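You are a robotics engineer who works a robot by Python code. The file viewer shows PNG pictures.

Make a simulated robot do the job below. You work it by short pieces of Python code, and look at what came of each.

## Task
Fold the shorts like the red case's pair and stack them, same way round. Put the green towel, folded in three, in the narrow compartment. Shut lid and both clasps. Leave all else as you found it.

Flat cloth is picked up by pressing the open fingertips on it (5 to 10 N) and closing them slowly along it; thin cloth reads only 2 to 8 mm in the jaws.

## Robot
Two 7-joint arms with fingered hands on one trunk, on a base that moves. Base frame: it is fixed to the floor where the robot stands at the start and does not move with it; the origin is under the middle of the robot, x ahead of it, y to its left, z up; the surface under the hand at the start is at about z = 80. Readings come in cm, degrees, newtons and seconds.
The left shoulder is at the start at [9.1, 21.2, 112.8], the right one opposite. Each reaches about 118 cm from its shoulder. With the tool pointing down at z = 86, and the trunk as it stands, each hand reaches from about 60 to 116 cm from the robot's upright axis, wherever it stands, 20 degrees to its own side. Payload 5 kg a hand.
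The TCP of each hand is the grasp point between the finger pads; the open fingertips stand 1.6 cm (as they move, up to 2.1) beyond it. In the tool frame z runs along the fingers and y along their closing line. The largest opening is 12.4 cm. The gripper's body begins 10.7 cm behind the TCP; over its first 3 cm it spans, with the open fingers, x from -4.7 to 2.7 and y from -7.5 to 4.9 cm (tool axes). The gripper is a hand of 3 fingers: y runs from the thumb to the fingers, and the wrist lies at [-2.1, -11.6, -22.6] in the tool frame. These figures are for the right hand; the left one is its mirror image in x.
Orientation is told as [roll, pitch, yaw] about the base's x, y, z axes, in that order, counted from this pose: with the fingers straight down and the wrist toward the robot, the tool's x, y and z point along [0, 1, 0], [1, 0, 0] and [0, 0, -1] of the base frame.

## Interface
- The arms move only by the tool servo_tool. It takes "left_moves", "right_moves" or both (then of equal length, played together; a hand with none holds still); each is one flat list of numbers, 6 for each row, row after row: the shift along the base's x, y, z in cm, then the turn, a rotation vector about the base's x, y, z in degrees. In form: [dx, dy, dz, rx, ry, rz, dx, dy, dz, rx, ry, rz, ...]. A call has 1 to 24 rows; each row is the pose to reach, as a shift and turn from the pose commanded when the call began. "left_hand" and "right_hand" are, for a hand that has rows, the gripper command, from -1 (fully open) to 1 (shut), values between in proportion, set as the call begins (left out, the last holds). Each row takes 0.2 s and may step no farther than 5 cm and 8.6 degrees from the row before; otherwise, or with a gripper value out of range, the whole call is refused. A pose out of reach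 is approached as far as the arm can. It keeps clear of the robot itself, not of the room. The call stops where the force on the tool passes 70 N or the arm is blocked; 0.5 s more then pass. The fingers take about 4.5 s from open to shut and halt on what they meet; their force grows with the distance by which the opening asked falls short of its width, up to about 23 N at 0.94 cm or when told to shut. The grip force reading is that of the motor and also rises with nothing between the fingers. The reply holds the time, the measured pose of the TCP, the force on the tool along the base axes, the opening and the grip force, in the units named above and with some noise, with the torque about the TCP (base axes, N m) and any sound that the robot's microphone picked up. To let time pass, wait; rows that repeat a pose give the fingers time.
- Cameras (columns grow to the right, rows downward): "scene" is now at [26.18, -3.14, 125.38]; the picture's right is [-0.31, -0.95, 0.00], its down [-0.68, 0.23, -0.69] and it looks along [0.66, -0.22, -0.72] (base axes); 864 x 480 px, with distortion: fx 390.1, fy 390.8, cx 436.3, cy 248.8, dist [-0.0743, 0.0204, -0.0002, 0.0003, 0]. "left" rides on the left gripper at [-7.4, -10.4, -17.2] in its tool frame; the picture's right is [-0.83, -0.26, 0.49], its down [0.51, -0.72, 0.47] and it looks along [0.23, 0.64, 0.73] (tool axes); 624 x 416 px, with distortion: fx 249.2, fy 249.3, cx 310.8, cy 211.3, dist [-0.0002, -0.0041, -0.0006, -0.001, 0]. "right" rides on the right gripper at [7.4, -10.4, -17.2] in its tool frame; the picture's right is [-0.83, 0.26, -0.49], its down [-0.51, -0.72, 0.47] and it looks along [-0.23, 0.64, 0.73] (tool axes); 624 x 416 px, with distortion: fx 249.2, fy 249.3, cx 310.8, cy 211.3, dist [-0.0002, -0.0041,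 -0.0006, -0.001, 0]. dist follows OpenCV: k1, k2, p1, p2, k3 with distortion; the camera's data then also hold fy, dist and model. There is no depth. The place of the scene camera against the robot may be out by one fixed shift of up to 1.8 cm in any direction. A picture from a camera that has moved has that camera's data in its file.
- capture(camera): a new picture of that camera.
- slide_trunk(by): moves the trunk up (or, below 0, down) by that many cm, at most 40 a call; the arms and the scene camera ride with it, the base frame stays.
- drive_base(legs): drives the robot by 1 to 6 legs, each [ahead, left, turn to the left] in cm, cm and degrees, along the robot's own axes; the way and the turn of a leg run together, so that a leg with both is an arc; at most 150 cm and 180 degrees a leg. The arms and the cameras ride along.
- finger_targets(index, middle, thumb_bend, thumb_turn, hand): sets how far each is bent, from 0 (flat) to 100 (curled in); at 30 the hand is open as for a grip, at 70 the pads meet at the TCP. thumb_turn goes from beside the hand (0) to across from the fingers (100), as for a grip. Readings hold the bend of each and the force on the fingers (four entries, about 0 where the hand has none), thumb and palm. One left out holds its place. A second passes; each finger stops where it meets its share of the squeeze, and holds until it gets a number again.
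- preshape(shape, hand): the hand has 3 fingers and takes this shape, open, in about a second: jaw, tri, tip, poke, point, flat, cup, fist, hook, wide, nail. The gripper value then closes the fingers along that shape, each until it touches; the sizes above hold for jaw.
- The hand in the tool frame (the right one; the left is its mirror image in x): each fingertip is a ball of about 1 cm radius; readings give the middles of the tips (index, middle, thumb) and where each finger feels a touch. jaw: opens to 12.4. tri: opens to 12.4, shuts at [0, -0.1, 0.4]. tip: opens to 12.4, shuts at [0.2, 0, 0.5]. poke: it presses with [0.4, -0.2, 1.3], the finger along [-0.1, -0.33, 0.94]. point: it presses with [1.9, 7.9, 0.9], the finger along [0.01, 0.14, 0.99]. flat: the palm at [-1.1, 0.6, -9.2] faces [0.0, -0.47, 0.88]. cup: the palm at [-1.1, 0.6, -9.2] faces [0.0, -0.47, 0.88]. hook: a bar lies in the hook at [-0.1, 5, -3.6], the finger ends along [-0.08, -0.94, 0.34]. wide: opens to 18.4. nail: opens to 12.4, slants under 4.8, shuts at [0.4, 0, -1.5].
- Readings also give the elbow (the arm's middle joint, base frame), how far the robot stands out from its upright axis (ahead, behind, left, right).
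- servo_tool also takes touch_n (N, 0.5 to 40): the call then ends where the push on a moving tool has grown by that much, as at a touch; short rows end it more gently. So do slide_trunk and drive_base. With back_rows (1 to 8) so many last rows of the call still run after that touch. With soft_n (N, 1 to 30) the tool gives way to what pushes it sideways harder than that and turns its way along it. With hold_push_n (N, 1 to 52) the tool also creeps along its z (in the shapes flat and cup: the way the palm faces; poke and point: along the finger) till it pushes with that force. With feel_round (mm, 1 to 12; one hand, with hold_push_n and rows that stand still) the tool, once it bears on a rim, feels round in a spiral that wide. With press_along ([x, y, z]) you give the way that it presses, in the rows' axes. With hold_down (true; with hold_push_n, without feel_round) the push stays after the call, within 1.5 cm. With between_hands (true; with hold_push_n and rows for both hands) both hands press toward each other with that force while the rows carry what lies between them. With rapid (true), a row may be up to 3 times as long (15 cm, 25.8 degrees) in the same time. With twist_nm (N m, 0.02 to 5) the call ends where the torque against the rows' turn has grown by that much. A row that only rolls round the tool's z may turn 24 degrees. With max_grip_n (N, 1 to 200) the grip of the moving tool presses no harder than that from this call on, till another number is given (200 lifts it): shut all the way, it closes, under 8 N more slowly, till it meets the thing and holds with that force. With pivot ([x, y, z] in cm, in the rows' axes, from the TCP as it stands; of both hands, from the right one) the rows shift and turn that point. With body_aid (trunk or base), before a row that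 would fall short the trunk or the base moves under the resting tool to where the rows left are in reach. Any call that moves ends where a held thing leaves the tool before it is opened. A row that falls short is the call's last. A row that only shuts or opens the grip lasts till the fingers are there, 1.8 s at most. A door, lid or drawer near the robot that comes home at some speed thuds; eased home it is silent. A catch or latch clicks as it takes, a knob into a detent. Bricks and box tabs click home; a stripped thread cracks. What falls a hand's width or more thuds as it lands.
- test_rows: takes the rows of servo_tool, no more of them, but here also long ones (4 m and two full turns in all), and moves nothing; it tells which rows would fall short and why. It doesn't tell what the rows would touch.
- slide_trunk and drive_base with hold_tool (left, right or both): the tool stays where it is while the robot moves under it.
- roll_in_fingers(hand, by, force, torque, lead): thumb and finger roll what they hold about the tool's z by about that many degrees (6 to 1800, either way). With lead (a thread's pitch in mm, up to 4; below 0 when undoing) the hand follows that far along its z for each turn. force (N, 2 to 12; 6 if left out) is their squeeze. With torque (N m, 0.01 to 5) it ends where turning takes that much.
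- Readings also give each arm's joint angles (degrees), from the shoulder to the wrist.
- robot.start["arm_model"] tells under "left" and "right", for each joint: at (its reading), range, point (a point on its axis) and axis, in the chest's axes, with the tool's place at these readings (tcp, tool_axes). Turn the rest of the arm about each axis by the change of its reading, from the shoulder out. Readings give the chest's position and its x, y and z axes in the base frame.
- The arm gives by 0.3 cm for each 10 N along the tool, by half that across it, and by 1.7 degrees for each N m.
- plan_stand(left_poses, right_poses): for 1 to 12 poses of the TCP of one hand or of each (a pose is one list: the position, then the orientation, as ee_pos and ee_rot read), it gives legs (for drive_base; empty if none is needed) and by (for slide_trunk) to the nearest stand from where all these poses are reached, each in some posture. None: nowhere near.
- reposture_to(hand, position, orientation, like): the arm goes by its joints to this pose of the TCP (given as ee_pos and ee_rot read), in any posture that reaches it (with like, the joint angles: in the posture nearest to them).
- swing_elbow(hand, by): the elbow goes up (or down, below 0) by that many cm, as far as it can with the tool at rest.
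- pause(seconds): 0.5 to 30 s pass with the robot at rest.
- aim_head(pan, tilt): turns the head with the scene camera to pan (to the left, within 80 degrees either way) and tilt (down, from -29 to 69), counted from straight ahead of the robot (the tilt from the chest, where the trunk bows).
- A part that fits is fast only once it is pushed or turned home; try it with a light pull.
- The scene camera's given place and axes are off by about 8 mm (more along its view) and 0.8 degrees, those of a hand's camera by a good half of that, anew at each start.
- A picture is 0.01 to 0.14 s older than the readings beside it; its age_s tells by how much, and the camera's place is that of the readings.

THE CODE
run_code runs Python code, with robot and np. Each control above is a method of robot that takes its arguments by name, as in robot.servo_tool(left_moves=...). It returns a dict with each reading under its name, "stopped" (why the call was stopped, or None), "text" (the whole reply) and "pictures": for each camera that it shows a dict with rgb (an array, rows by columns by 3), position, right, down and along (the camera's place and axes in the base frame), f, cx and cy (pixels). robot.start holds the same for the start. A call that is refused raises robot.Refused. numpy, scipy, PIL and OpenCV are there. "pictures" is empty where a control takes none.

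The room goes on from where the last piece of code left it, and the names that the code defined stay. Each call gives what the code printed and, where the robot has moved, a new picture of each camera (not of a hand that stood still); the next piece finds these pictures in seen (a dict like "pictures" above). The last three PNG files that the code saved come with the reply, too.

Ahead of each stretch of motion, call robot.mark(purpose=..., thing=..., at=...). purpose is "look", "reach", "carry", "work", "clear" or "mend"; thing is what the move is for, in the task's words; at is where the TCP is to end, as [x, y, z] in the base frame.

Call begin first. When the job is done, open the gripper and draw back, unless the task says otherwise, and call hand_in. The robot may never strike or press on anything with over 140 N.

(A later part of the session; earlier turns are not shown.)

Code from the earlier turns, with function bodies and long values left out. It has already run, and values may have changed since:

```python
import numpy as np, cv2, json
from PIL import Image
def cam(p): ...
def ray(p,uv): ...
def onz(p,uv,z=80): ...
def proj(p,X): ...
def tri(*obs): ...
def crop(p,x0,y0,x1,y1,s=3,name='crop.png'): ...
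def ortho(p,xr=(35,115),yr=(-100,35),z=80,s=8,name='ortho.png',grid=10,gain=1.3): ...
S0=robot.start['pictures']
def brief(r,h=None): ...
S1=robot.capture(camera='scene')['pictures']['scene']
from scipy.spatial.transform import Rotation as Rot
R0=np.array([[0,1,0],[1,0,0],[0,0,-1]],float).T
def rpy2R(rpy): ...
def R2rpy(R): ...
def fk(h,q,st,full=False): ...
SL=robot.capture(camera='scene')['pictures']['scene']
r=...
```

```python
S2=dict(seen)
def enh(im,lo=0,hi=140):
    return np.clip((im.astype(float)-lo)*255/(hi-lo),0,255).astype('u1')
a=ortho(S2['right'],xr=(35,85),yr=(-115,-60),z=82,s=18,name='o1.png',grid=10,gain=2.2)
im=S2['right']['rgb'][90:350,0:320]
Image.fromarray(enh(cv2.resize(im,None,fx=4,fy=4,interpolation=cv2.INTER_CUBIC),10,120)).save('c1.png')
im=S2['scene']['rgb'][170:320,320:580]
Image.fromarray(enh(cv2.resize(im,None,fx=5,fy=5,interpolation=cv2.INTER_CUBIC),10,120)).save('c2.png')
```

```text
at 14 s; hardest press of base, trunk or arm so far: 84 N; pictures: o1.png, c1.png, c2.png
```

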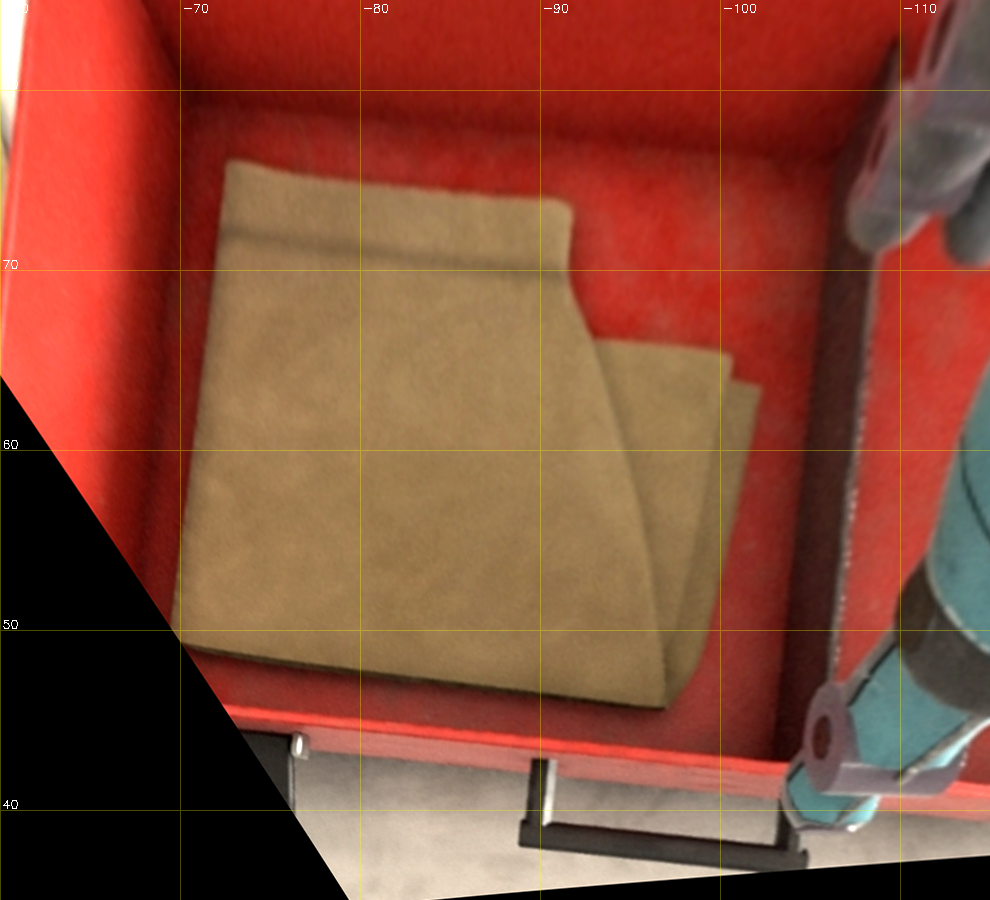

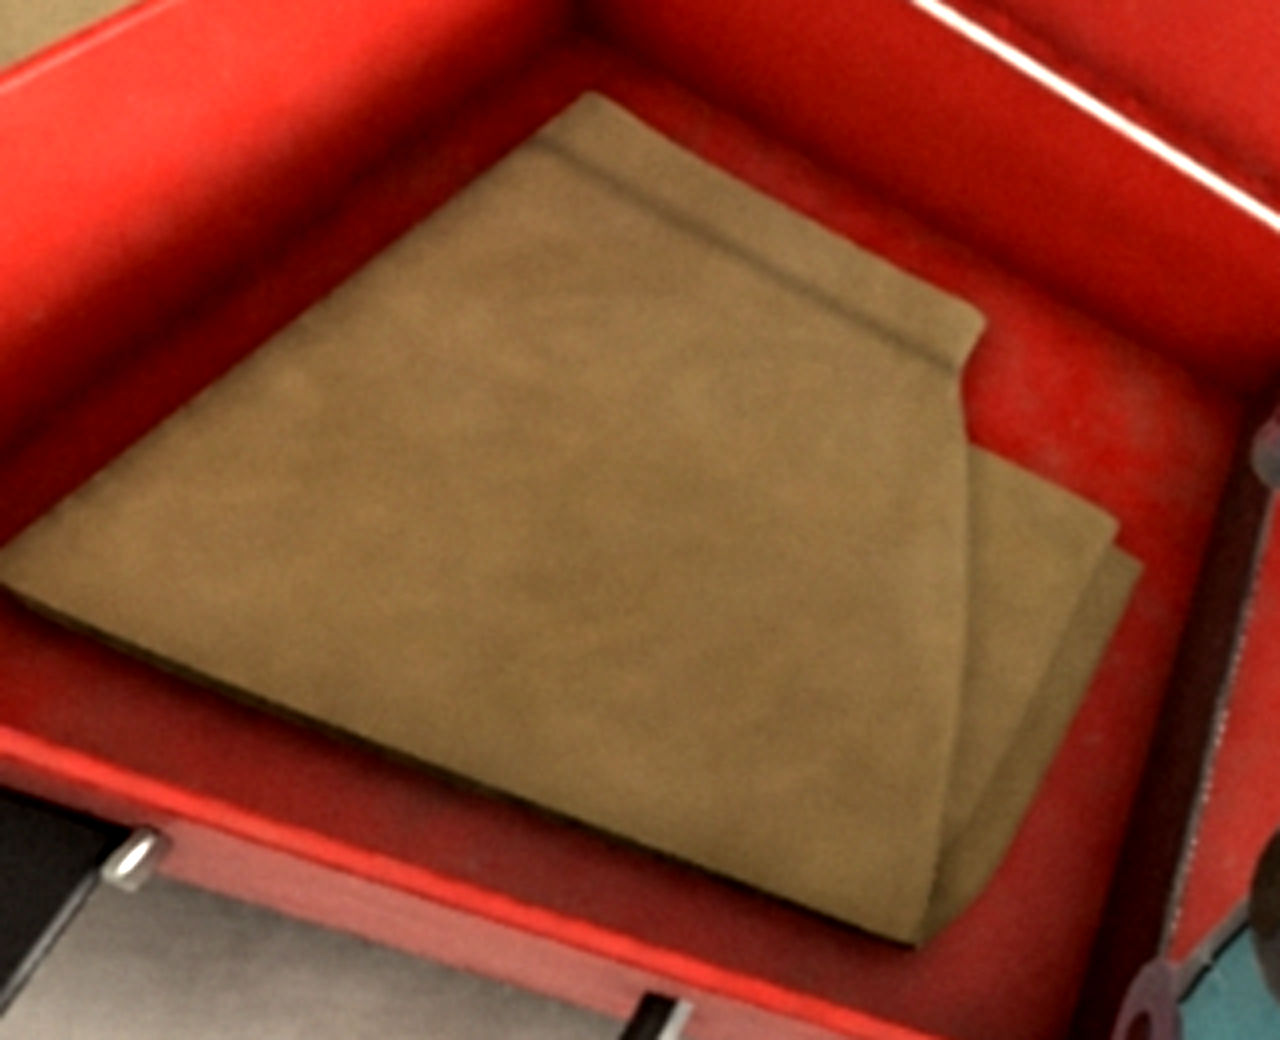

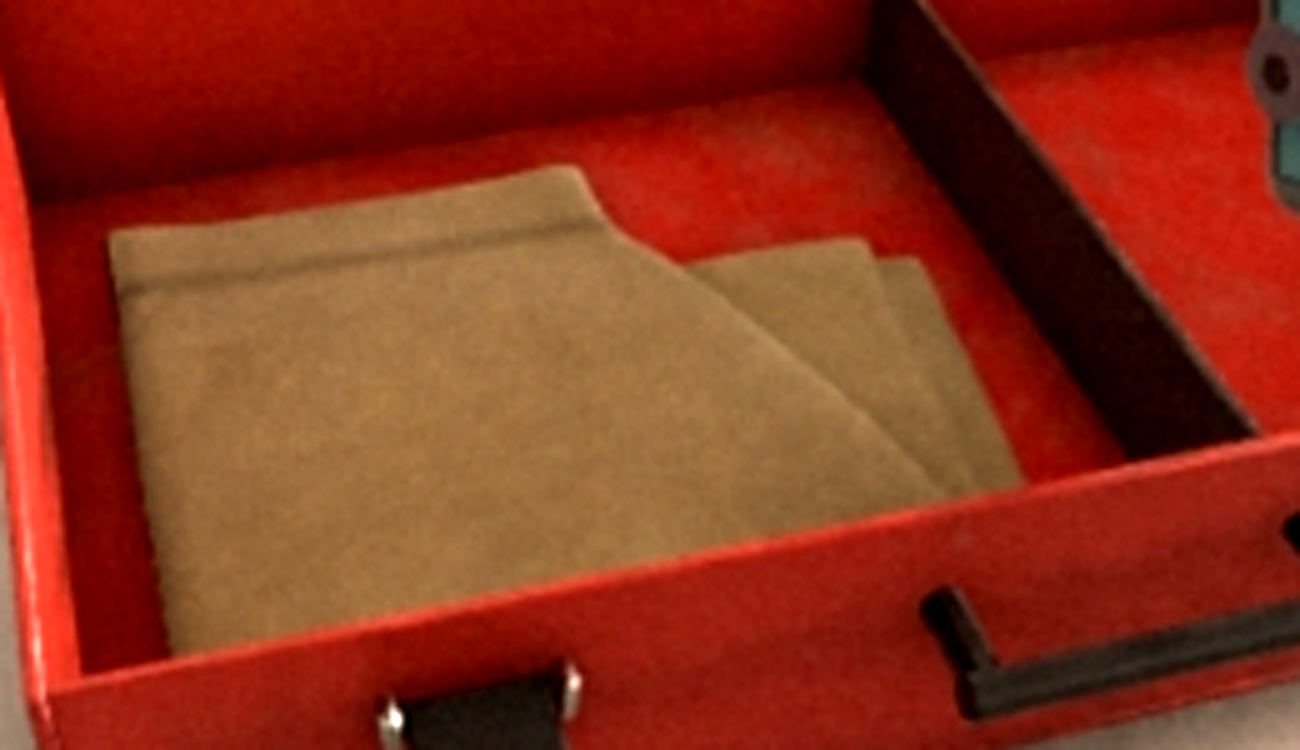

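```python
PICS={'s0':S0['scene'],'l0':S0['left'],'r0':S0['right'],'s1':S1,'sL':SL,'s2':S2['scene'],'l2':S2['left'],'r2':S2['right']}
OBS=[('hemLo','s0',321,355),('hemLi','s0',534,320),('hemRi','s0',581,309),('hemRo','s0',746,277),('crotch','s0',513,224),('wL','s0',377,142),('tFL','s0',187,128),('cbNL','s0',774,278),('cbFL','s0',645,152),('ctNL','s0',826,225),('ctFL','s0',666,104),('twR','s0',314,189),
('hemLi','s1',312,406),('hemRi','s1',353,371),('hemRo','s1',466,271),('crotch','s1',256,322),('wL','s1',65,305),('wR','s1',260,211),('cbNL','s1',485,262),('cbFL','s1',357,204),('ctNR','s1',601,128),('tNR','s1',634,162),
('tNL','sL',472,372),('tFL','sL',746,233),('twR','sL',842,394),
('hemRo','s2',309,361),('hemRi','s2',92,407),('hemLi','s2',34,421),('crotch','s2',112,304),('wR','s2',243,186),('wL','s2',52,216),('cbNL','s2',341,361),('ctNL','s2',327,308),('ctFL','s2',313,164),('ctNR','s2',718,230),('tNR','s2',775,304),('mWL','s2',342,216),('mH1','s2',492,218),('mH2','s2',504,222),
('twR','l0',468,114),('wL','l0',505,31),('tFL','l0',288,112),
('twR','r0',159,118),('wL','r0',265,129),('crotch','r0',279,308),('ctFL','r0',455,327),
('hemRo','l2',555,330),('wR','l2',305,150),('cbNL','l2',607,318),('cbFL','l2',403,135),('ctFL','l2',387,86),('twR','l2',152,311),
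('ctFL','r2',143,38),('mWL','r2',148,113),('mH1','r2',279,220),('mH2','r2',286,232),('wR','r2',96,14)]
def mosaic(obs,name,w=14,s=5,cols=10):
    tiles=[]
    for n,k,u,v in obs:
        im=PICS[k]['rgb']
        M=np.array([[s,0,(w-u)*s],[0,s,(w-v)*s]],float)
        t=cv2.warpAffine(im,M,(2*w*s,2*w*s),flags=cv2.INTER_CUBIC)
        t=np.clip(t*1.5,0,255).astype('u1')
        cv2.circle(t,(w*s,w*s),2,(0,255,255),-1);cv2.putText(t,f'{n} {k}',(2,11),0,0.42,(255,255,0),1)
        tiles.append(t)
    while len(tiles)%cols: tiles.append(np.zeros_like(tiles[0]))
    Image.fromarray(np.vstack([np.hstack(tiles[i:i+cols]) for i in range(0,len(tiles),cols)])).save(name)
mosaic(OBS,'m.png')
```

```text
at 14 s; hardest press of base, trunk or arm so far: 84 N; pictures: m.png
```

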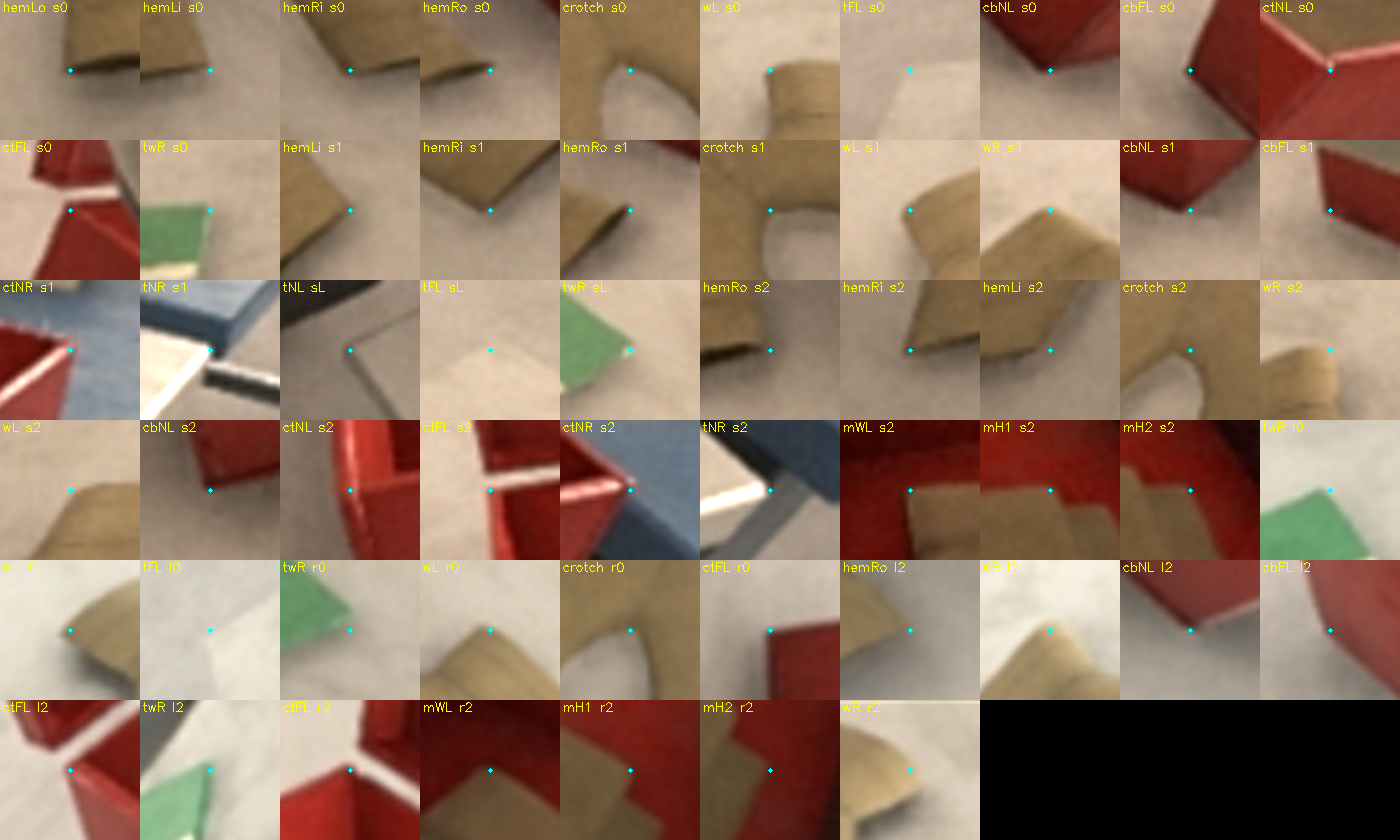

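```python
from scipy.optimize import least_squares
def tips(st,h):
    R=rpy2R(st[h+'_ee_rot']);return np.array(st[h+'_ee_pos'])+np.array(st[h+'_fingertips'])@R.T
st0=robot.start; st2=r
stL=dict(left_ee_pos=[70.5,22.19,100.05],left_ee_rot=[0.3,0.4,-1.0],left_fingertips=st0['left_fingertips'])
FT=[('s0',tips(st0,'right')[2],(536,171)),('s0',tips(st0,'left')[2],(53,261)),('s2',tips(st2,'right')[2],(584,204)),('s2',tips(st2,'left')[2],(123,265)),('s1',tips(st0,'right')[2],(237,272)),('sL',tips(stL,'left')[2],(634,269)),
('s0',tips(st0,'right')[0],(481,116)),('s0',tips(st0,'right')[1],(496,114)),('s0',tips(st0,'left')[0],(101,178)),('s2',tips(st2,'left')[0],(172,191)),('s2',tips(st2,'right')[0],(528,147)),('s2',tips(st2,'right')[1],(543,145))]
for k,X,uv in FT: print(k,proj(PICS[k],X).round(1),uv)
mosaic([('t',k,*uv) for k,X,uv in FT],'m.png',w=16,s=6,cols=6)
for h,k in (('left','l0'),('right','r0')): print(proj(PICS[k],tips(st0,h)).round(1))
mosaic([('t',k,*proj(PICS[k],X)[0]) for h,k in (('left','l0'),('right','r0')) for X in tips(st0,h)],'m2.png',w=24,s=5,cols=3)
```

```text
s0 [[543.3 165.7]] (536, 171)
s0 [[ 92.4 250.1]] (53, 261)
s2 [[587.9 198.9]] (584, 204)
s2 [[156.1 255.8]] (123, 265)
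s1 [[252.2 266.6]] (237, 272)
sL [[651.9 267.7]] (634, 269)
s0 [[489.6 114.3]] (481, 116)
s0 [[504.8 111.8]] (496, 114)
s0 [[131.6 175.4]] (101, 178)
s2 [[197.5 189. ]] (172, 191)
s2 [[535.1 144.8]] (528, 147)
s2 [[550.4 143.3]] (543, 145)
[[299.1 202.2]
 [280.2 213.7]
 [335.9 357.4]]
[[323.6 200.2]
 [343.  212.1]
 [285.9 354.3]]
at 14 s; hardest press of base, trunk or arm so far: 84 N; pictures: m.png, m2.png
```

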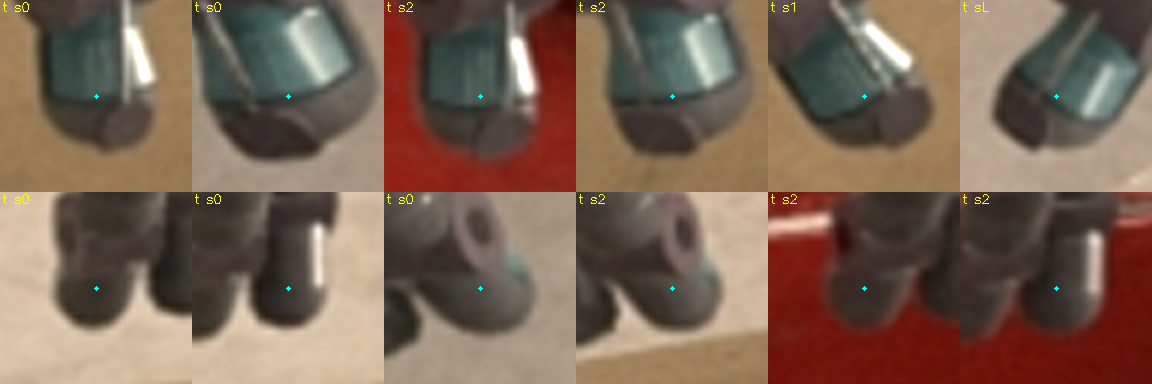

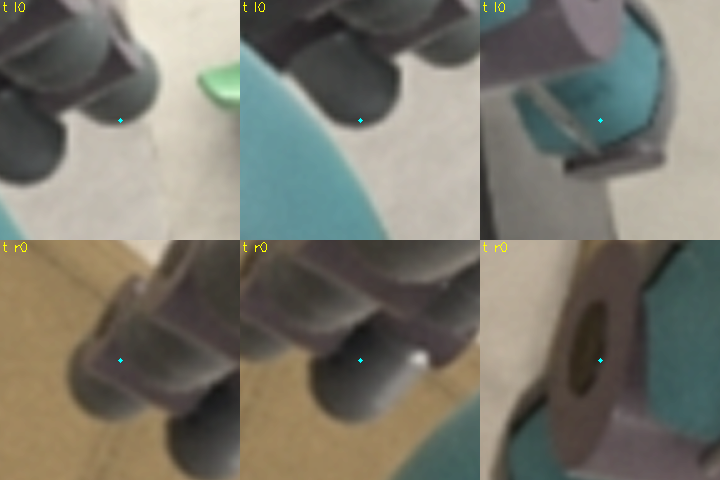

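```python
FT2=FT+[('l0',tips(st0,'left')[0],(298.5,194)),('l0',tips(st0,'left')[1],(279.5,206)),('l0',tips(st0,'left')[2],(339,353)),
('r0',tips(st0,'right')[0],(322.5,203)),('r0',tips(st0,'right')[1],(342.5,215)),('r0',tips(st0,'right')[2],(281,380))]
HEAD={'s0':0.1,'s1':0.1,'sL':0.1,'s2':-10.1}
def corr(p,kind,c,heading=0.):
    q=dict(p);o,R,K,d=cam(p)
    o=o+R.T@c[:3]
    if kind=='s': o=o+Rot.from_euler('z',heading,degrees=True).apply(c[6:9])
    R=Rot.from_rotvec(np.radians(c[3:6])).as_matrix()@R
    q.update(position=o,right=R[0],down=R[1],along=R[2]);return q
def fit(OBS,FT,extra=None,verbose=True):
    names=sorted({o[0] for o in OBS}); cnt={n:sum(o[0]==n for o in OBS) for n in names}
    X0={}
    for n in names:
        o=[x for x in OBS if x[0]==n][0]; X0[n]=onz(PICS[o[1]],o[2:],91 if n.startswith('ct') else 80)
    x0=np.r_[np.zeros(21+6),80,91.5,np.concatenate([X0[n] for n in names])]
    def unpack(x): return {'s':x[:9],'l':x[9:15],'r':x[15:21]},{'l':x[21:24],'r':x[24:27]},x[27],x[28],dict(zip(names,x[29:].reshape(-1,3)))
    def res(x,det=False):
        C,D,zt,zr,X=unpack(x)
        P={k:corr(p,k[0],C[k[0]],HEAD.get(k,0)) for k,p in PICS.items()}
        for k in P:
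            if k[0] in 'lr': P[k]['position']=P[k]['position']+D[k[0]]
        e=[];lab=[]
        for n,k,u,v in OBS:
            w=2.5 if n in('wL','wR','crotch','twR','tFL') else 1.0
            e+=list((proj(P[k],X[n])[0]-(u-0.4,v-0.4))/w);lab+=[(n,k)]*2
        for k,Xf,uv in FT:
            side=k[0] if k[0] in 'lr' else ('l' if uv[0]<220 or k=='sL' else 'r')
            e+=list((proj(P[k],Xf+D[side])[0]-uv)/2.0);lab+=[('tip',k)]*2
        n0=len(e)
        e+=list(C['s'][:3]/[0.6,0.6,0.9])+list(C['s'][3:6]/0.7)+list(C['s'][6:9]/1.1)
        for h in 'lr': e+=list(C[h][:3]/0.45)+list(C[h][3:]/0.45)+list(D[h]/0.25)
        e.append((zt-80)/1.0)
        for n in names:
            if n[:2] in('tF','tN','cb'): e.append((X[n][2]-zt)/0.15)
            if n[:3]=='hem' or n=='crotch': e.append((X[n][2]-zt-0.4)/0.3)
            if n[:2]=='ct': e.append((X[n][2]-zr)/0.15)
        if det: return [(l,round(v,1)) for l,v in zip(lab,e[:n0]) if abs(v)>1.8],np.sqrt(np.mean(np.square(e[:n0])))
        return np.array(e)
    s=least_squares(res,x0,loss='soft_l1',f_scale=1.5)
    C,D,zt,zr,X=unpack(s.x)
    if verbose:
        print(res(s.x,True));print({k:v.round(2) for k,v in C.items()},D,zt,zr)
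        for n in names: print(n,cnt[n],X[n].round(1))
    return C,D,zt,zr,X
CAL,DD,ZT,ZR,LM=fit(OBS,FT2)
```

```text
([(('ctFL', 'r0'), np.float64(38.0)), (('ctFL', 'r0'), np.float64(-2.6)), (('tip', 'r0'), np.float64(2.7)), (('tip', 'r0'), np.float64(3.0)), (('tip', 'r0'), np.float64(-2.0))], np.float64(3.1705497048375664))
{'s': array([ 0.76, -0.75,  0.91,  0.18, -0.7 ,  0.2 ,  1.11, -0.66, -0.82]), 'l': array([-0.11,  0.47,  0.67,  0.49, -0.14,  0.49]), 'r': array([-0.67, -0.69,  0.93, -0.32, -2.46,  1.17])} {'l': array([-0.05935805,  0.06107741, -0.0675398 ]), 'r': array([-0.16888158, -0.04236714,  0.11542123])} 79.90474950993264 91.28286861349392
cbFL 3 [ 82.  -71.   79.9]
cbNL 4 [ 46.2 -66.7  80.1]
crotch 4 [ 70.5 -33.3  80.1]
ctFL 5 [ 81.6 -70.7  91.2]
ctNL 2 [ 46.2 -66.9  91.4]
ctNR 2 [  39.2 -126.1   91.2]
hemLi 3 [ 51.9 -27.4  79.8]
hemLo 1 [55.2  0.8 80.3]
hemRi 3 [ 51.1 -34.4  80.1]
hemRo 4 [ 47.7 -62.4  80.3]
mH1 2 [  69.6 -103.4   78.1]
mH2 2 [  68.1 -105.7   77.4]
mWL 2 [ 77.8 -74.   81. ]
tFL 3 [123.5  23.9  79.9]
tNL 1 [48.7 32.7 79.9]
tNR 2 [  29.  -136.    79.9]
twR 5 [89.7 -2.5 80.2]
wL 5 [101.4 -17.   80.9]
wR 4 [ 97.4 -55.4  80.6]
at 14 s; hardest press of base, trunk or arm so far: 84 N; pictures: none, as the robot has not moved
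```

```python
OBS=[(('cbFL',)+o[1:] if o[:2]==('ctFL','r0') else o) for o in OBS]
CAL,DD,ZT,ZR,LM=fit(OBS,FT2)
def C_(p,name,heading=None):
    k=name[0]
    if heading is None: heading=ST['robot x, y, heading'][2]
    q=corr(p,k,CAL[k],heading)
    if k in 'lr': q['position']=q['position']+DD[k]
    return q
ST=r
PC={k:C_(p,k,HEAD.get(k,0)) for k,p in PICS.items()}
ortho(PC['s0'],xr=(40,110),yr=(-75,35),z=80.3,s=11,name='o1.png')
ortho(PC['r2'],xr=(35,85),yr=(-115,-60),z=82,s=16,name='o2.png',gain=2.2)
ortho(PC['s2'],xr=(25,110),yr=(-140,-10),z=80.3,s=9,name='o3.png',gain=1.6)
```

```text
([], np.float64(0.4498228552129101))
{'s': array([ 0.86, -0.66,  0.87,  0.06, -0.64,  0.2 ,  1.1 , -0.58, -0.78]), 'l': array([-0.1 ,  0.48,  0.59,  0.37, -0.05,  0.51]), 'r': array([ 0.2 , -0.4 ,  1.8 ,  0.08, -0.15, -0.68])} {'l': array([-0.07855389,  0.11724699,  0.00803086]), 'r': array([-0.14180167, -0.08631199,  0.03008651])} 79.97714056526307 91.39066534711765
cbFL 4 [ 82.1 -71.1  80. ]
cbNL 4 [ 46.2 -66.7  80.1]
crotch 4 [ 70.2 -33.1  80.2]
ctFL 4 [ 81.8 -70.8  91.4]
ctNL 2 [ 46.2 -66.8  91.5]
ctNR 2 [  39.2 -126.    91.3]
hemLi 3 [ 51.9 -27.3  79.9]
hemLo 1 [55.2  0.8 80.4]
hemRi 3 [ 51.1 -34.3  80.2]
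hemRo 4 [ 47.7 -62.4  80.4]
mH1 2 [  66.5 -101.4   81. ]
mH2 2 [  64.9 -103.3   80.6]
mWL 2 [ 77.2 -73.8  81.6]
tFL 3 [123.7  24.   80. ]
tNL 1 [48.7 32.8 80. ]
tNR 2 [  29.  -135.9   80. ]
twR 5 [89.6 -2.4 80.4]
wL 5 [101.1 -16.9  81. ]
wR 4 [ 97.2 -55.3  81.1]
at 14 s; hardest press of base, trunk or arm so far: 84 N; pictures: o1.png, o2.png, o3.png
```

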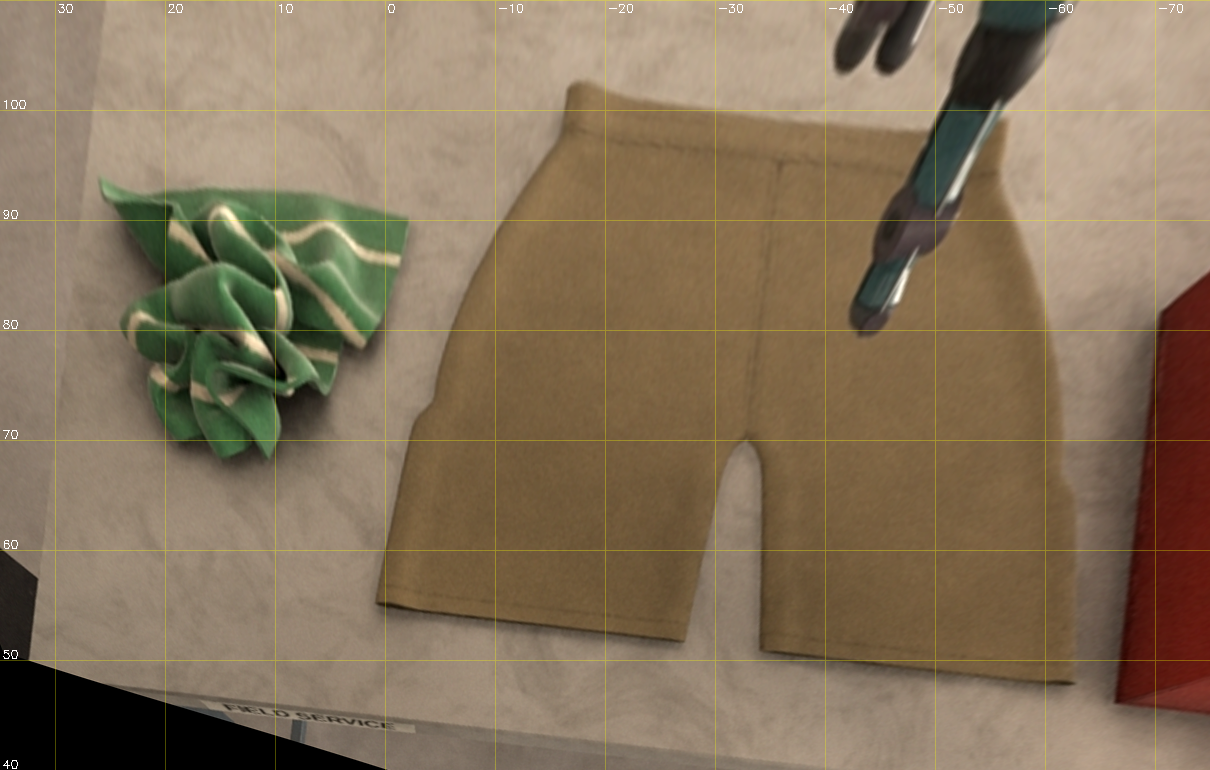

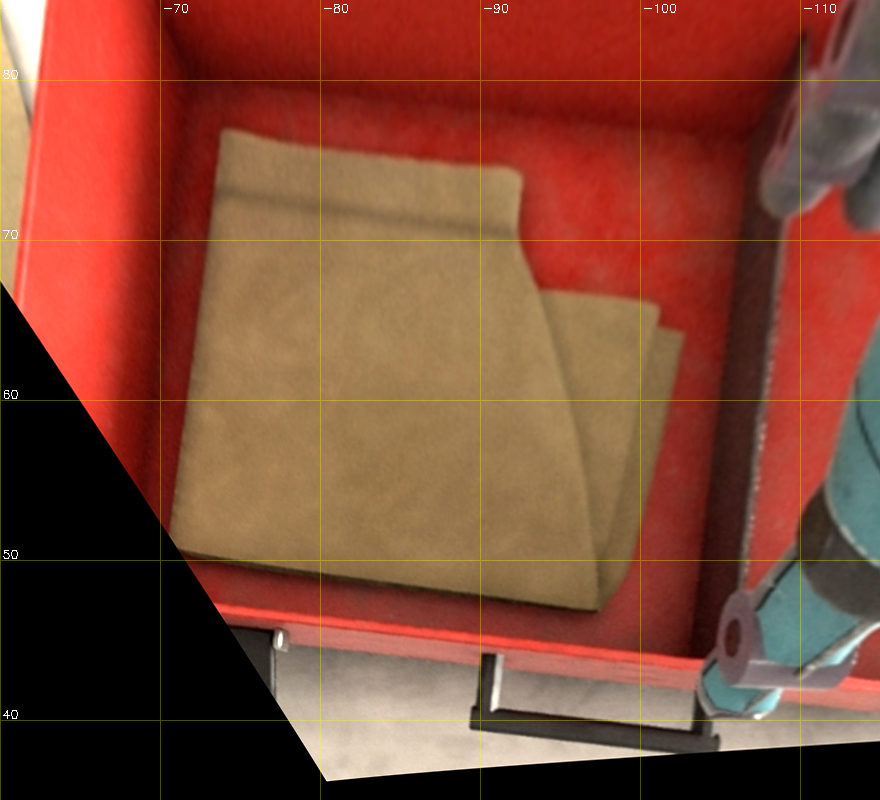

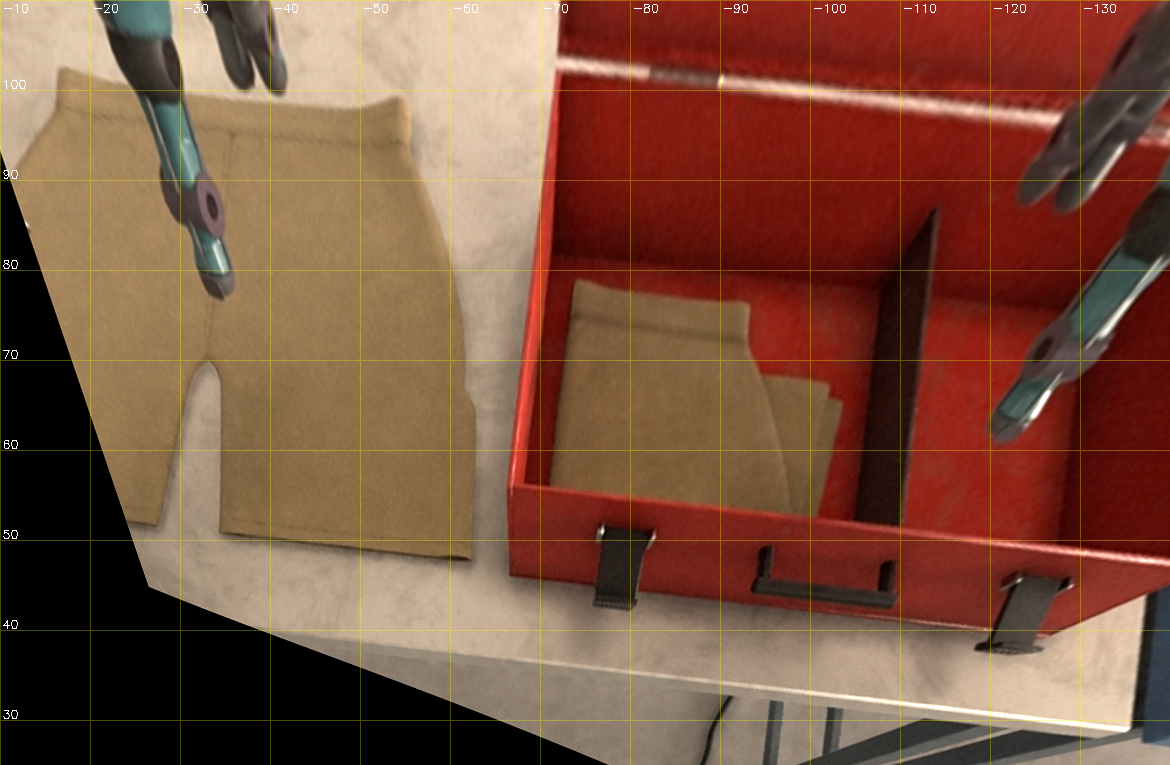

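```python
TH=np.radians(-6.7)
RT=np.array([[np.cos(TH),-np.sin(TH),0],[np.sin(TH),np.cos(TH),0],[0,0,1]])
def W(p): return np.array(p,float)@RT.T      # table frame -> base frame
def T(p): return np.array(p,float)@RT        # base -> table frame
def toT(p):
    q=dict(p)
    for k in('position','right','down','along'): q[k]=T(p[k])
    return q
def avg(name,n=12):
    ps=[robot.capture(camera=name)['pictures'][name] for _ in range(n)]
    q=dict(ps[-1]);q['f32']=np.mean([p['rgb'].astype('f4') for p in ps],0);q['rgb']=q['f32'].round().astype('u1');return q
def shot(name,n=3): return toT(C_(avg(name,n),name))
A=shot('right',24);B=shot('scene',24)
def sharp(p,box,s,name,lo=15,hi=110,amt=1.5,sig=1.2):
    x0,y0,x1,y1=box;im=p['f32']
    im=im+amt*(im-cv2.GaussianBlur(im,(0,0),sig))
    im=cv2.resize(im[y0:y1,x0:x1],None,fx=s,fy=s,interpolation=cv2.INTER_LANCZOS4)
    Image.fromarray(enh(im,lo,hi)).save(name)
sharp(A,(170,140,300,335),6,'c1.png')
sharp(A,(0,190,240,335),6,'c2.png',lo=0,hi=100)
sharp(B,(330,190,540,310),7,'c3.png')
print(A['position'],B['position'])
```

```text
[ 50.29170035 -84.48046108 118.75733375] [ 21.48109563 -65.21466394 128.31572825]
at 14 s; hardest press of base, trunk or arm so far: 84 N; pictures: c1.png, c2.png, c3.png
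```

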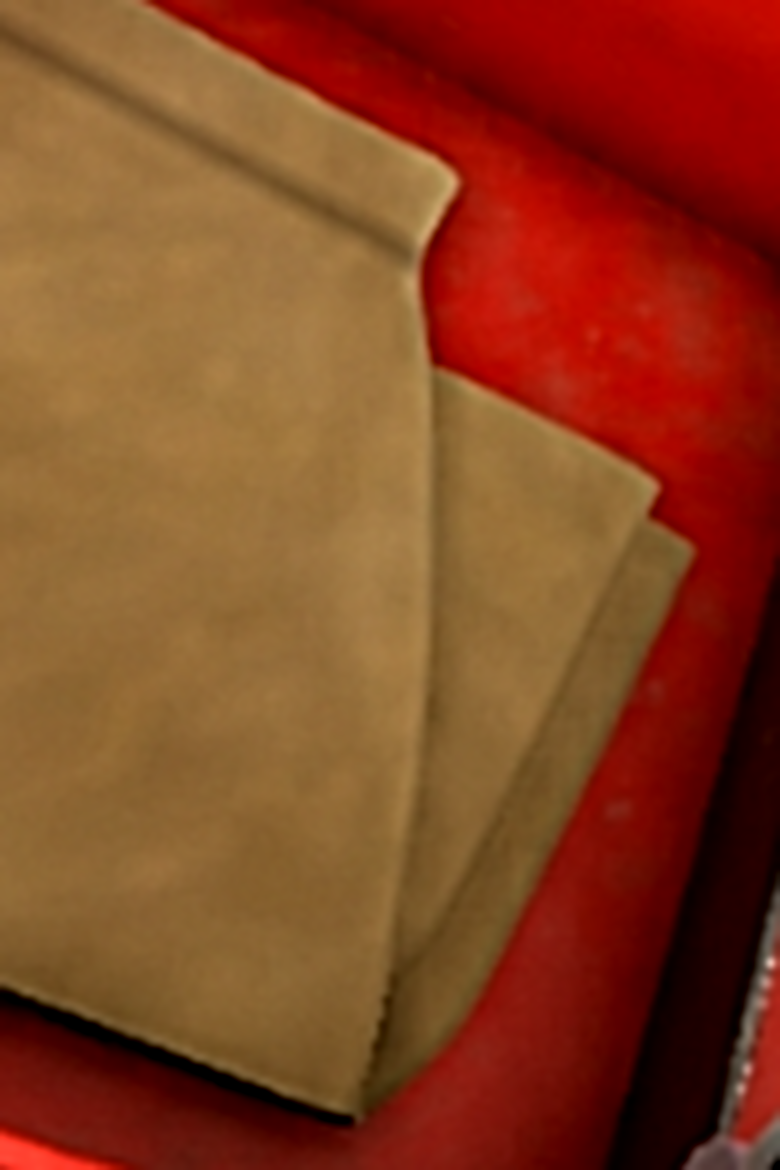

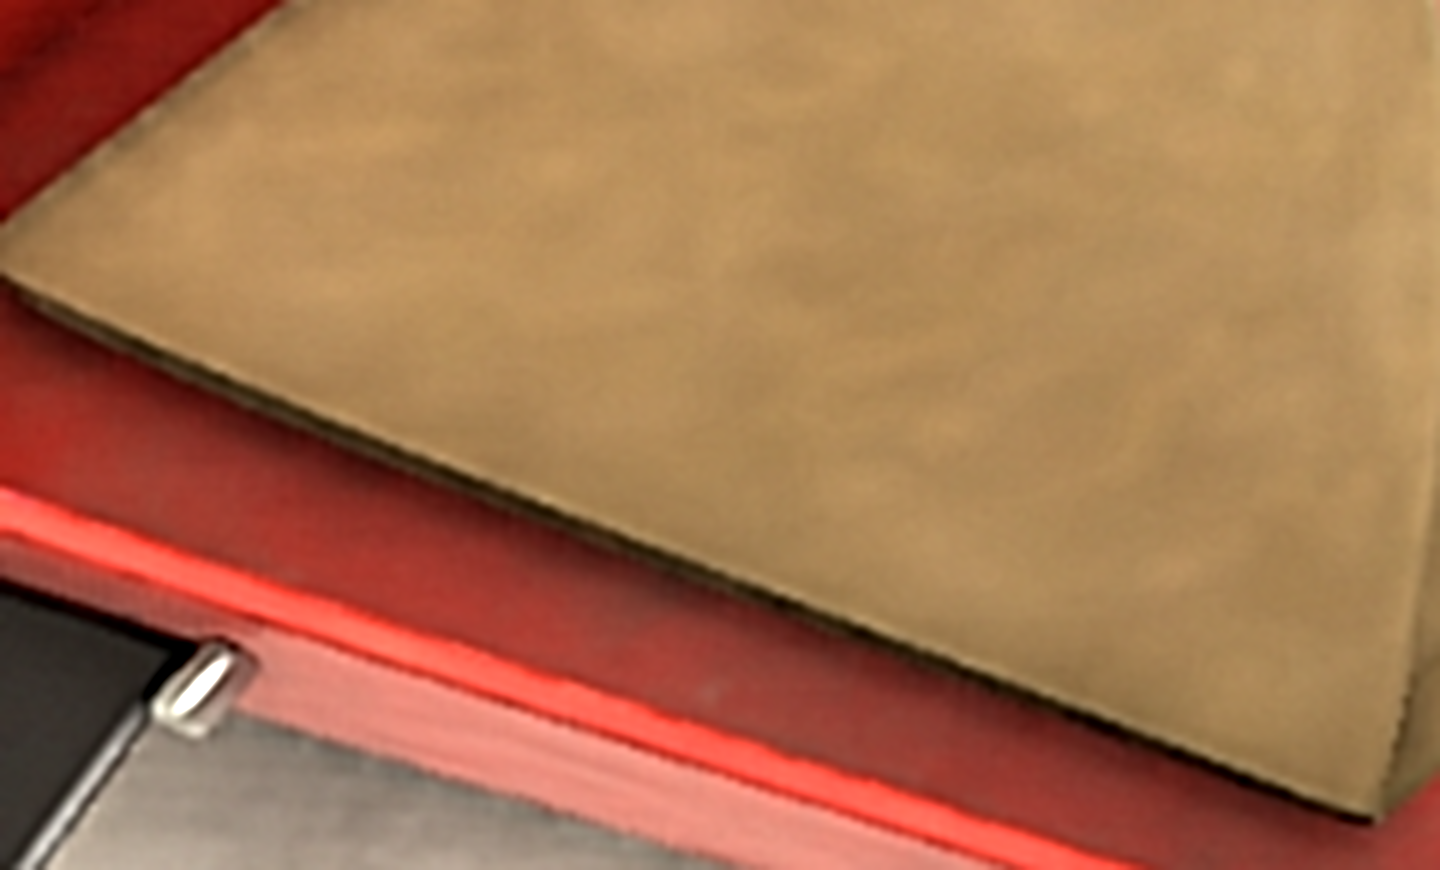

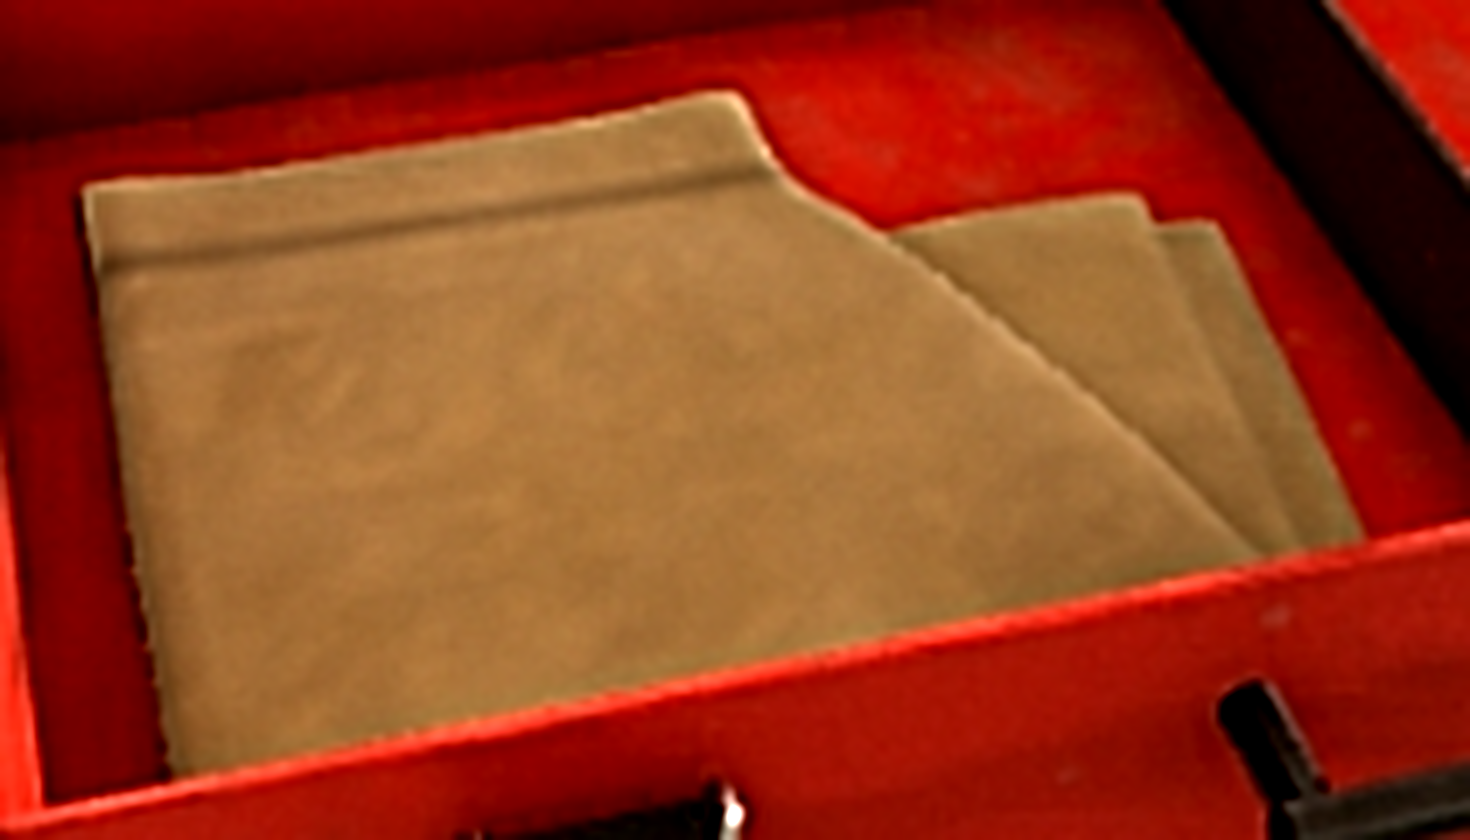

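```python
from scipy.spatial.transform import Slerp
from scipy.interpolate import PchipInterpolator
def Rz(a): return Rot.from_euler('z',a,degrees=True).as_matrix()
def Ry(a): return Rot.from_euler('y',a,degrees=True).as_matrix()
def Rx(a): return Rot.from_euler('x',a,degrees=True).as_matrix()
def O(yaw=0,pitch=0,roll=0):
    # table-frame orientation: yaw first, then pitch about v (+ = wrist away from robot), roll about u (+ = wrist to the right)
    return Rx(roll)@Ry(pitch)@Rz(yaw)@R0
CMD={}
def meas(h,st=None):
    st=st or ST
    return T(st[h+'_ee_pos']),RT.T@rpy2R(st[h+'_ee_rot'])
def cur(h): return CMD.get(h) or meas(h)
def baseT(st=None):
    b=(st or ST)['robot x, y, heading'];p=T([b[0],b[1],0]);return np.array([p[0],p[1],b[2]+6.7])
def show(r=None,hs=('left','right')):
    r=r or ST
    print('t',r['time'],'stopped:',r['stopped'],'base',baseT(r).round(1),'trunk',r['trunk travel left (down, up)'])
    for h in hs:
        P,R=meas(h,r)
        print(f" {h}: {P.round(1)} rpy {R2rpy(R).round(0)} F {T(r[h+'_wrist_force']).round(1)} open {r[h+'_opening']} grip {r[h+'_gripper_force']} ff {r[h+'_finger forces']} elbow {T(r[h+'_elbow']).round(0)} q {np.round(r[h+'_joint angles']).astype(int).tolist()}")
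    ex=[l for l in r['text'].split('\n') if l.split(':')[0] not in r and not l.startswith(('hardest','stops so'))]
    if ex: print('  |',' | '.join(ex))
def plan(paths,step=4.0,rstep=7.5,n=None,ease=True,start=None):
    # paths: {hand:[(pos,R),...]} same number of waypoints; returns {hand:[(pos,R)] per row}
    full={h:[(start or {}).get(h) or cur(h)]+[(np.array(p,float),R) for p,R in w] for h,w in paths.items()}
    m=len(next(iter(full.values())))
    seg=[max(max(np.linalg.norm(f[i+1][0]-f[i][0])/step,np.degrees(Rot.from_matrix(f[i+1][1]@f[i][1].T).magnitude())/rstep) for f in full.values())+1e-3 for i in range(m-1)]
    t=np.r_[0,np.cumsum(seg)]
    N=n or max(1,int(np.ceil(t[-1]))+(1 if ease and t[-1]>2 else 0))
    while True:
        w=np.ones(N)
        if ease and N>3: w[0]=0.6;w[-1]=0.45
        s=np.minimum(np.cumsum(w)/w.sum()*t[-1],t[-1]);out={};ok=True
        for h,f in full.items():
            P=PchipInterpolator(t,np.array([x[0] for x in f]))(s) if m>2 else np.array([f[0][0]+(f[1][0]-f[0][0])*a/t[-1] for a in s])
            Rs=Slerp(t,Rot.from_matrix([x[1] for x in f]))(s).as_matrix()
            out[h]=list(zip(P,Rs));seq=[f[0]]+out[h]
            for a,b in zip(seq,seq[1:]):
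                if np.linalg.norm(a[0]-b[0])>4.9 or np.degrees(Rot.from_matrix(b[1]@a[1].T).magnitude())>8.45: ok=False
        if ok: return out
        N+=1
def rows(h,seq,c=None):
    c=c or cur(h)
    return [round(float(x),3) for p,R in seq for x in np.r_[W(p-c[0]),W(Rot.from_matrix(R@c[1].T).as_rotvec(degrees=True))]]
def upd(r):
    global ST
    ST=r;CMD.clear();return r
def run(pl,lh=None,rh=None,hold=0,quiet=False,**kw):
    global ST
    pl={h:s+[s[-1]]*hold for h,s in pl.items()}
    N=len(next(iter(pl.values())));k=int(np.ceil(N/24));ch=int(np.ceil(N/k))
    for i in range(0,N,ch):
        a={h+'_moves':rows(h,s[i:i+ch]) for h,s in pl.items()}
        if lh is not None: a['left_hand']=lh
        if rh is not None: a['right_hand']=rh
        r=robot.servo_tool(**a,**kw);ST=r
        for h,s in pl.items():
            e=s[i:i+ch][-1]
            if r['stopped'] is None and not any(x in kw for x in('hold_push_n','soft_n','body_aid')) and np.linalg.norm(meas(h)[0]-e[0])<1.0: CMD[h]=e
            else: CMD.pop(h,None)
        if r['stopped'] is not None: break
    if not quiet: show(r,tuple(pl))
    return r
def go(L=None,R=None,lh=None,rh=None,step=4.0,rstep=7.5,n=None,ease=True,**kw):
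    return run(plan({h:w for h,w in(('left',L),('right',R)) if w},step,rstep,n,ease),lh,rh,**kw)
def rebase(pose,frm,to):
    # pose that has the same place on the robot standing at 'to' as 'pose' has with it standing at 'frm'
    Q=Rz(to[2]-frm[2]);return (Q@(np.array(pose[0],float)-[frm[0],frm[1],0])+[to[0],to[1],0],Q@pose[1])
def test(L=None,R=None,base=None):
    a={}
    for h,w in(('left',L),('right',R)):
        if w:
            if base is not None: w=[rebase(x,base,baseT()) for x in w]
            a[h+'_moves']=rows(h,[(np.array(p,float),Q) for p,Q in w])
    t=robot.test_rows(**a)['text'];print('\n'.join(l for l in t.split('\n') if 'fingertips at' not in l))
def mark(purpose,thing,at): robot.mark(purpose=purpose,thing=thing,at=[round(float(x),1) for x in W(at)])
def leg(to,frm=None):
    b=baseT() if frm is None else frm;dth=to[2]-b[2];d=(Rz(-b[2])@[to[0]-b[0],to[1]-b[1],0])[:2]
    a=np.radians(dth)
    if abs(a)>1e-3: d=np.linalg.solve(np.array([[np.sin(a),np.cos(a)-1],[1-np.cos(a),np.sin(a)]])/a,d)
    return [round(float(d[0]),1),round(float(d[1]),1),round(float(dth),1)]
def gv(w): return float(np.clip(1-w/6.2,-1,1))
show()
b1=(10,-27,-8)
for roll in (0,25):
  test(L=[([99.6,-8.85,100],O(-90)),([99.6,-8.85,81.5],O(-90)),([99.6,-24,96],O(-90,0,roll/2)),([99.6,-37,83],O(-90,0,roll))],
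     R=[([57.7,2.75,100],O(90)),([57.7,2.75,81.5],O(90)),([57.7,-24,104],O(90)),([57.7,-49,83],O(90))],base=b1)
ortho(toT(PC['s0']),xr=(45,110),yr=(-65,35),z=80.3,s=12,name='o1.png',grid=5)
ortho(A,xr=(50,95),yr=(-105,-58),z=81.4,s=18,name='o2.png',grid=5,gain=2)
```

```text
t 14.4 stopped: None base [ -6.3 -59.9  -3.4] trunk [-35.0, 21.4]
 left: [ 65.3 -41.6 100.1] rpy [ 0.  0. -4.] F [-0.3  0.4  0.4] open 12.38 grip 0.0 ff [0.0, 0.0, 0.0, 0.0, 0.1, 0.1] elbow [ 36. -17.  88.] q [77, 31, -17, 122, 36, -115, 31]
 right: [ 59.2 -91.9 102.7] rpy [-0. -1. -3.] F [-0.3 -0.  -0.5] open 12.38 grip 0.2 ff [0.1, 0.0, 0.1, 0.0, 0.1, 0.0] elbow [  22. -123.  104.] q [90, 60, -38, 125, -121, 95, -131]
right hand would fall short: row 3, 4 (row 3: joint 7 at its end (1 is at the shoulder); short by 18.0 cm and 0.0 degrees; another posture of the arm reaches the last pose; with body_aid the robot looks for a place from which the rows are in reach)
right hand would fall short: row 3, 4 (row 3: joint 7 at its end (1 is at the shoulder); short by 18.0 cm and 0.0 degrees; another posture of the arm reaches the last pose; with body_aid the robot looks for a place from which the rows are in reach)
at 14 s; hardest press of base, trunk or arm so far: 84 N; pictures: scene, o1.png, o2.png
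```

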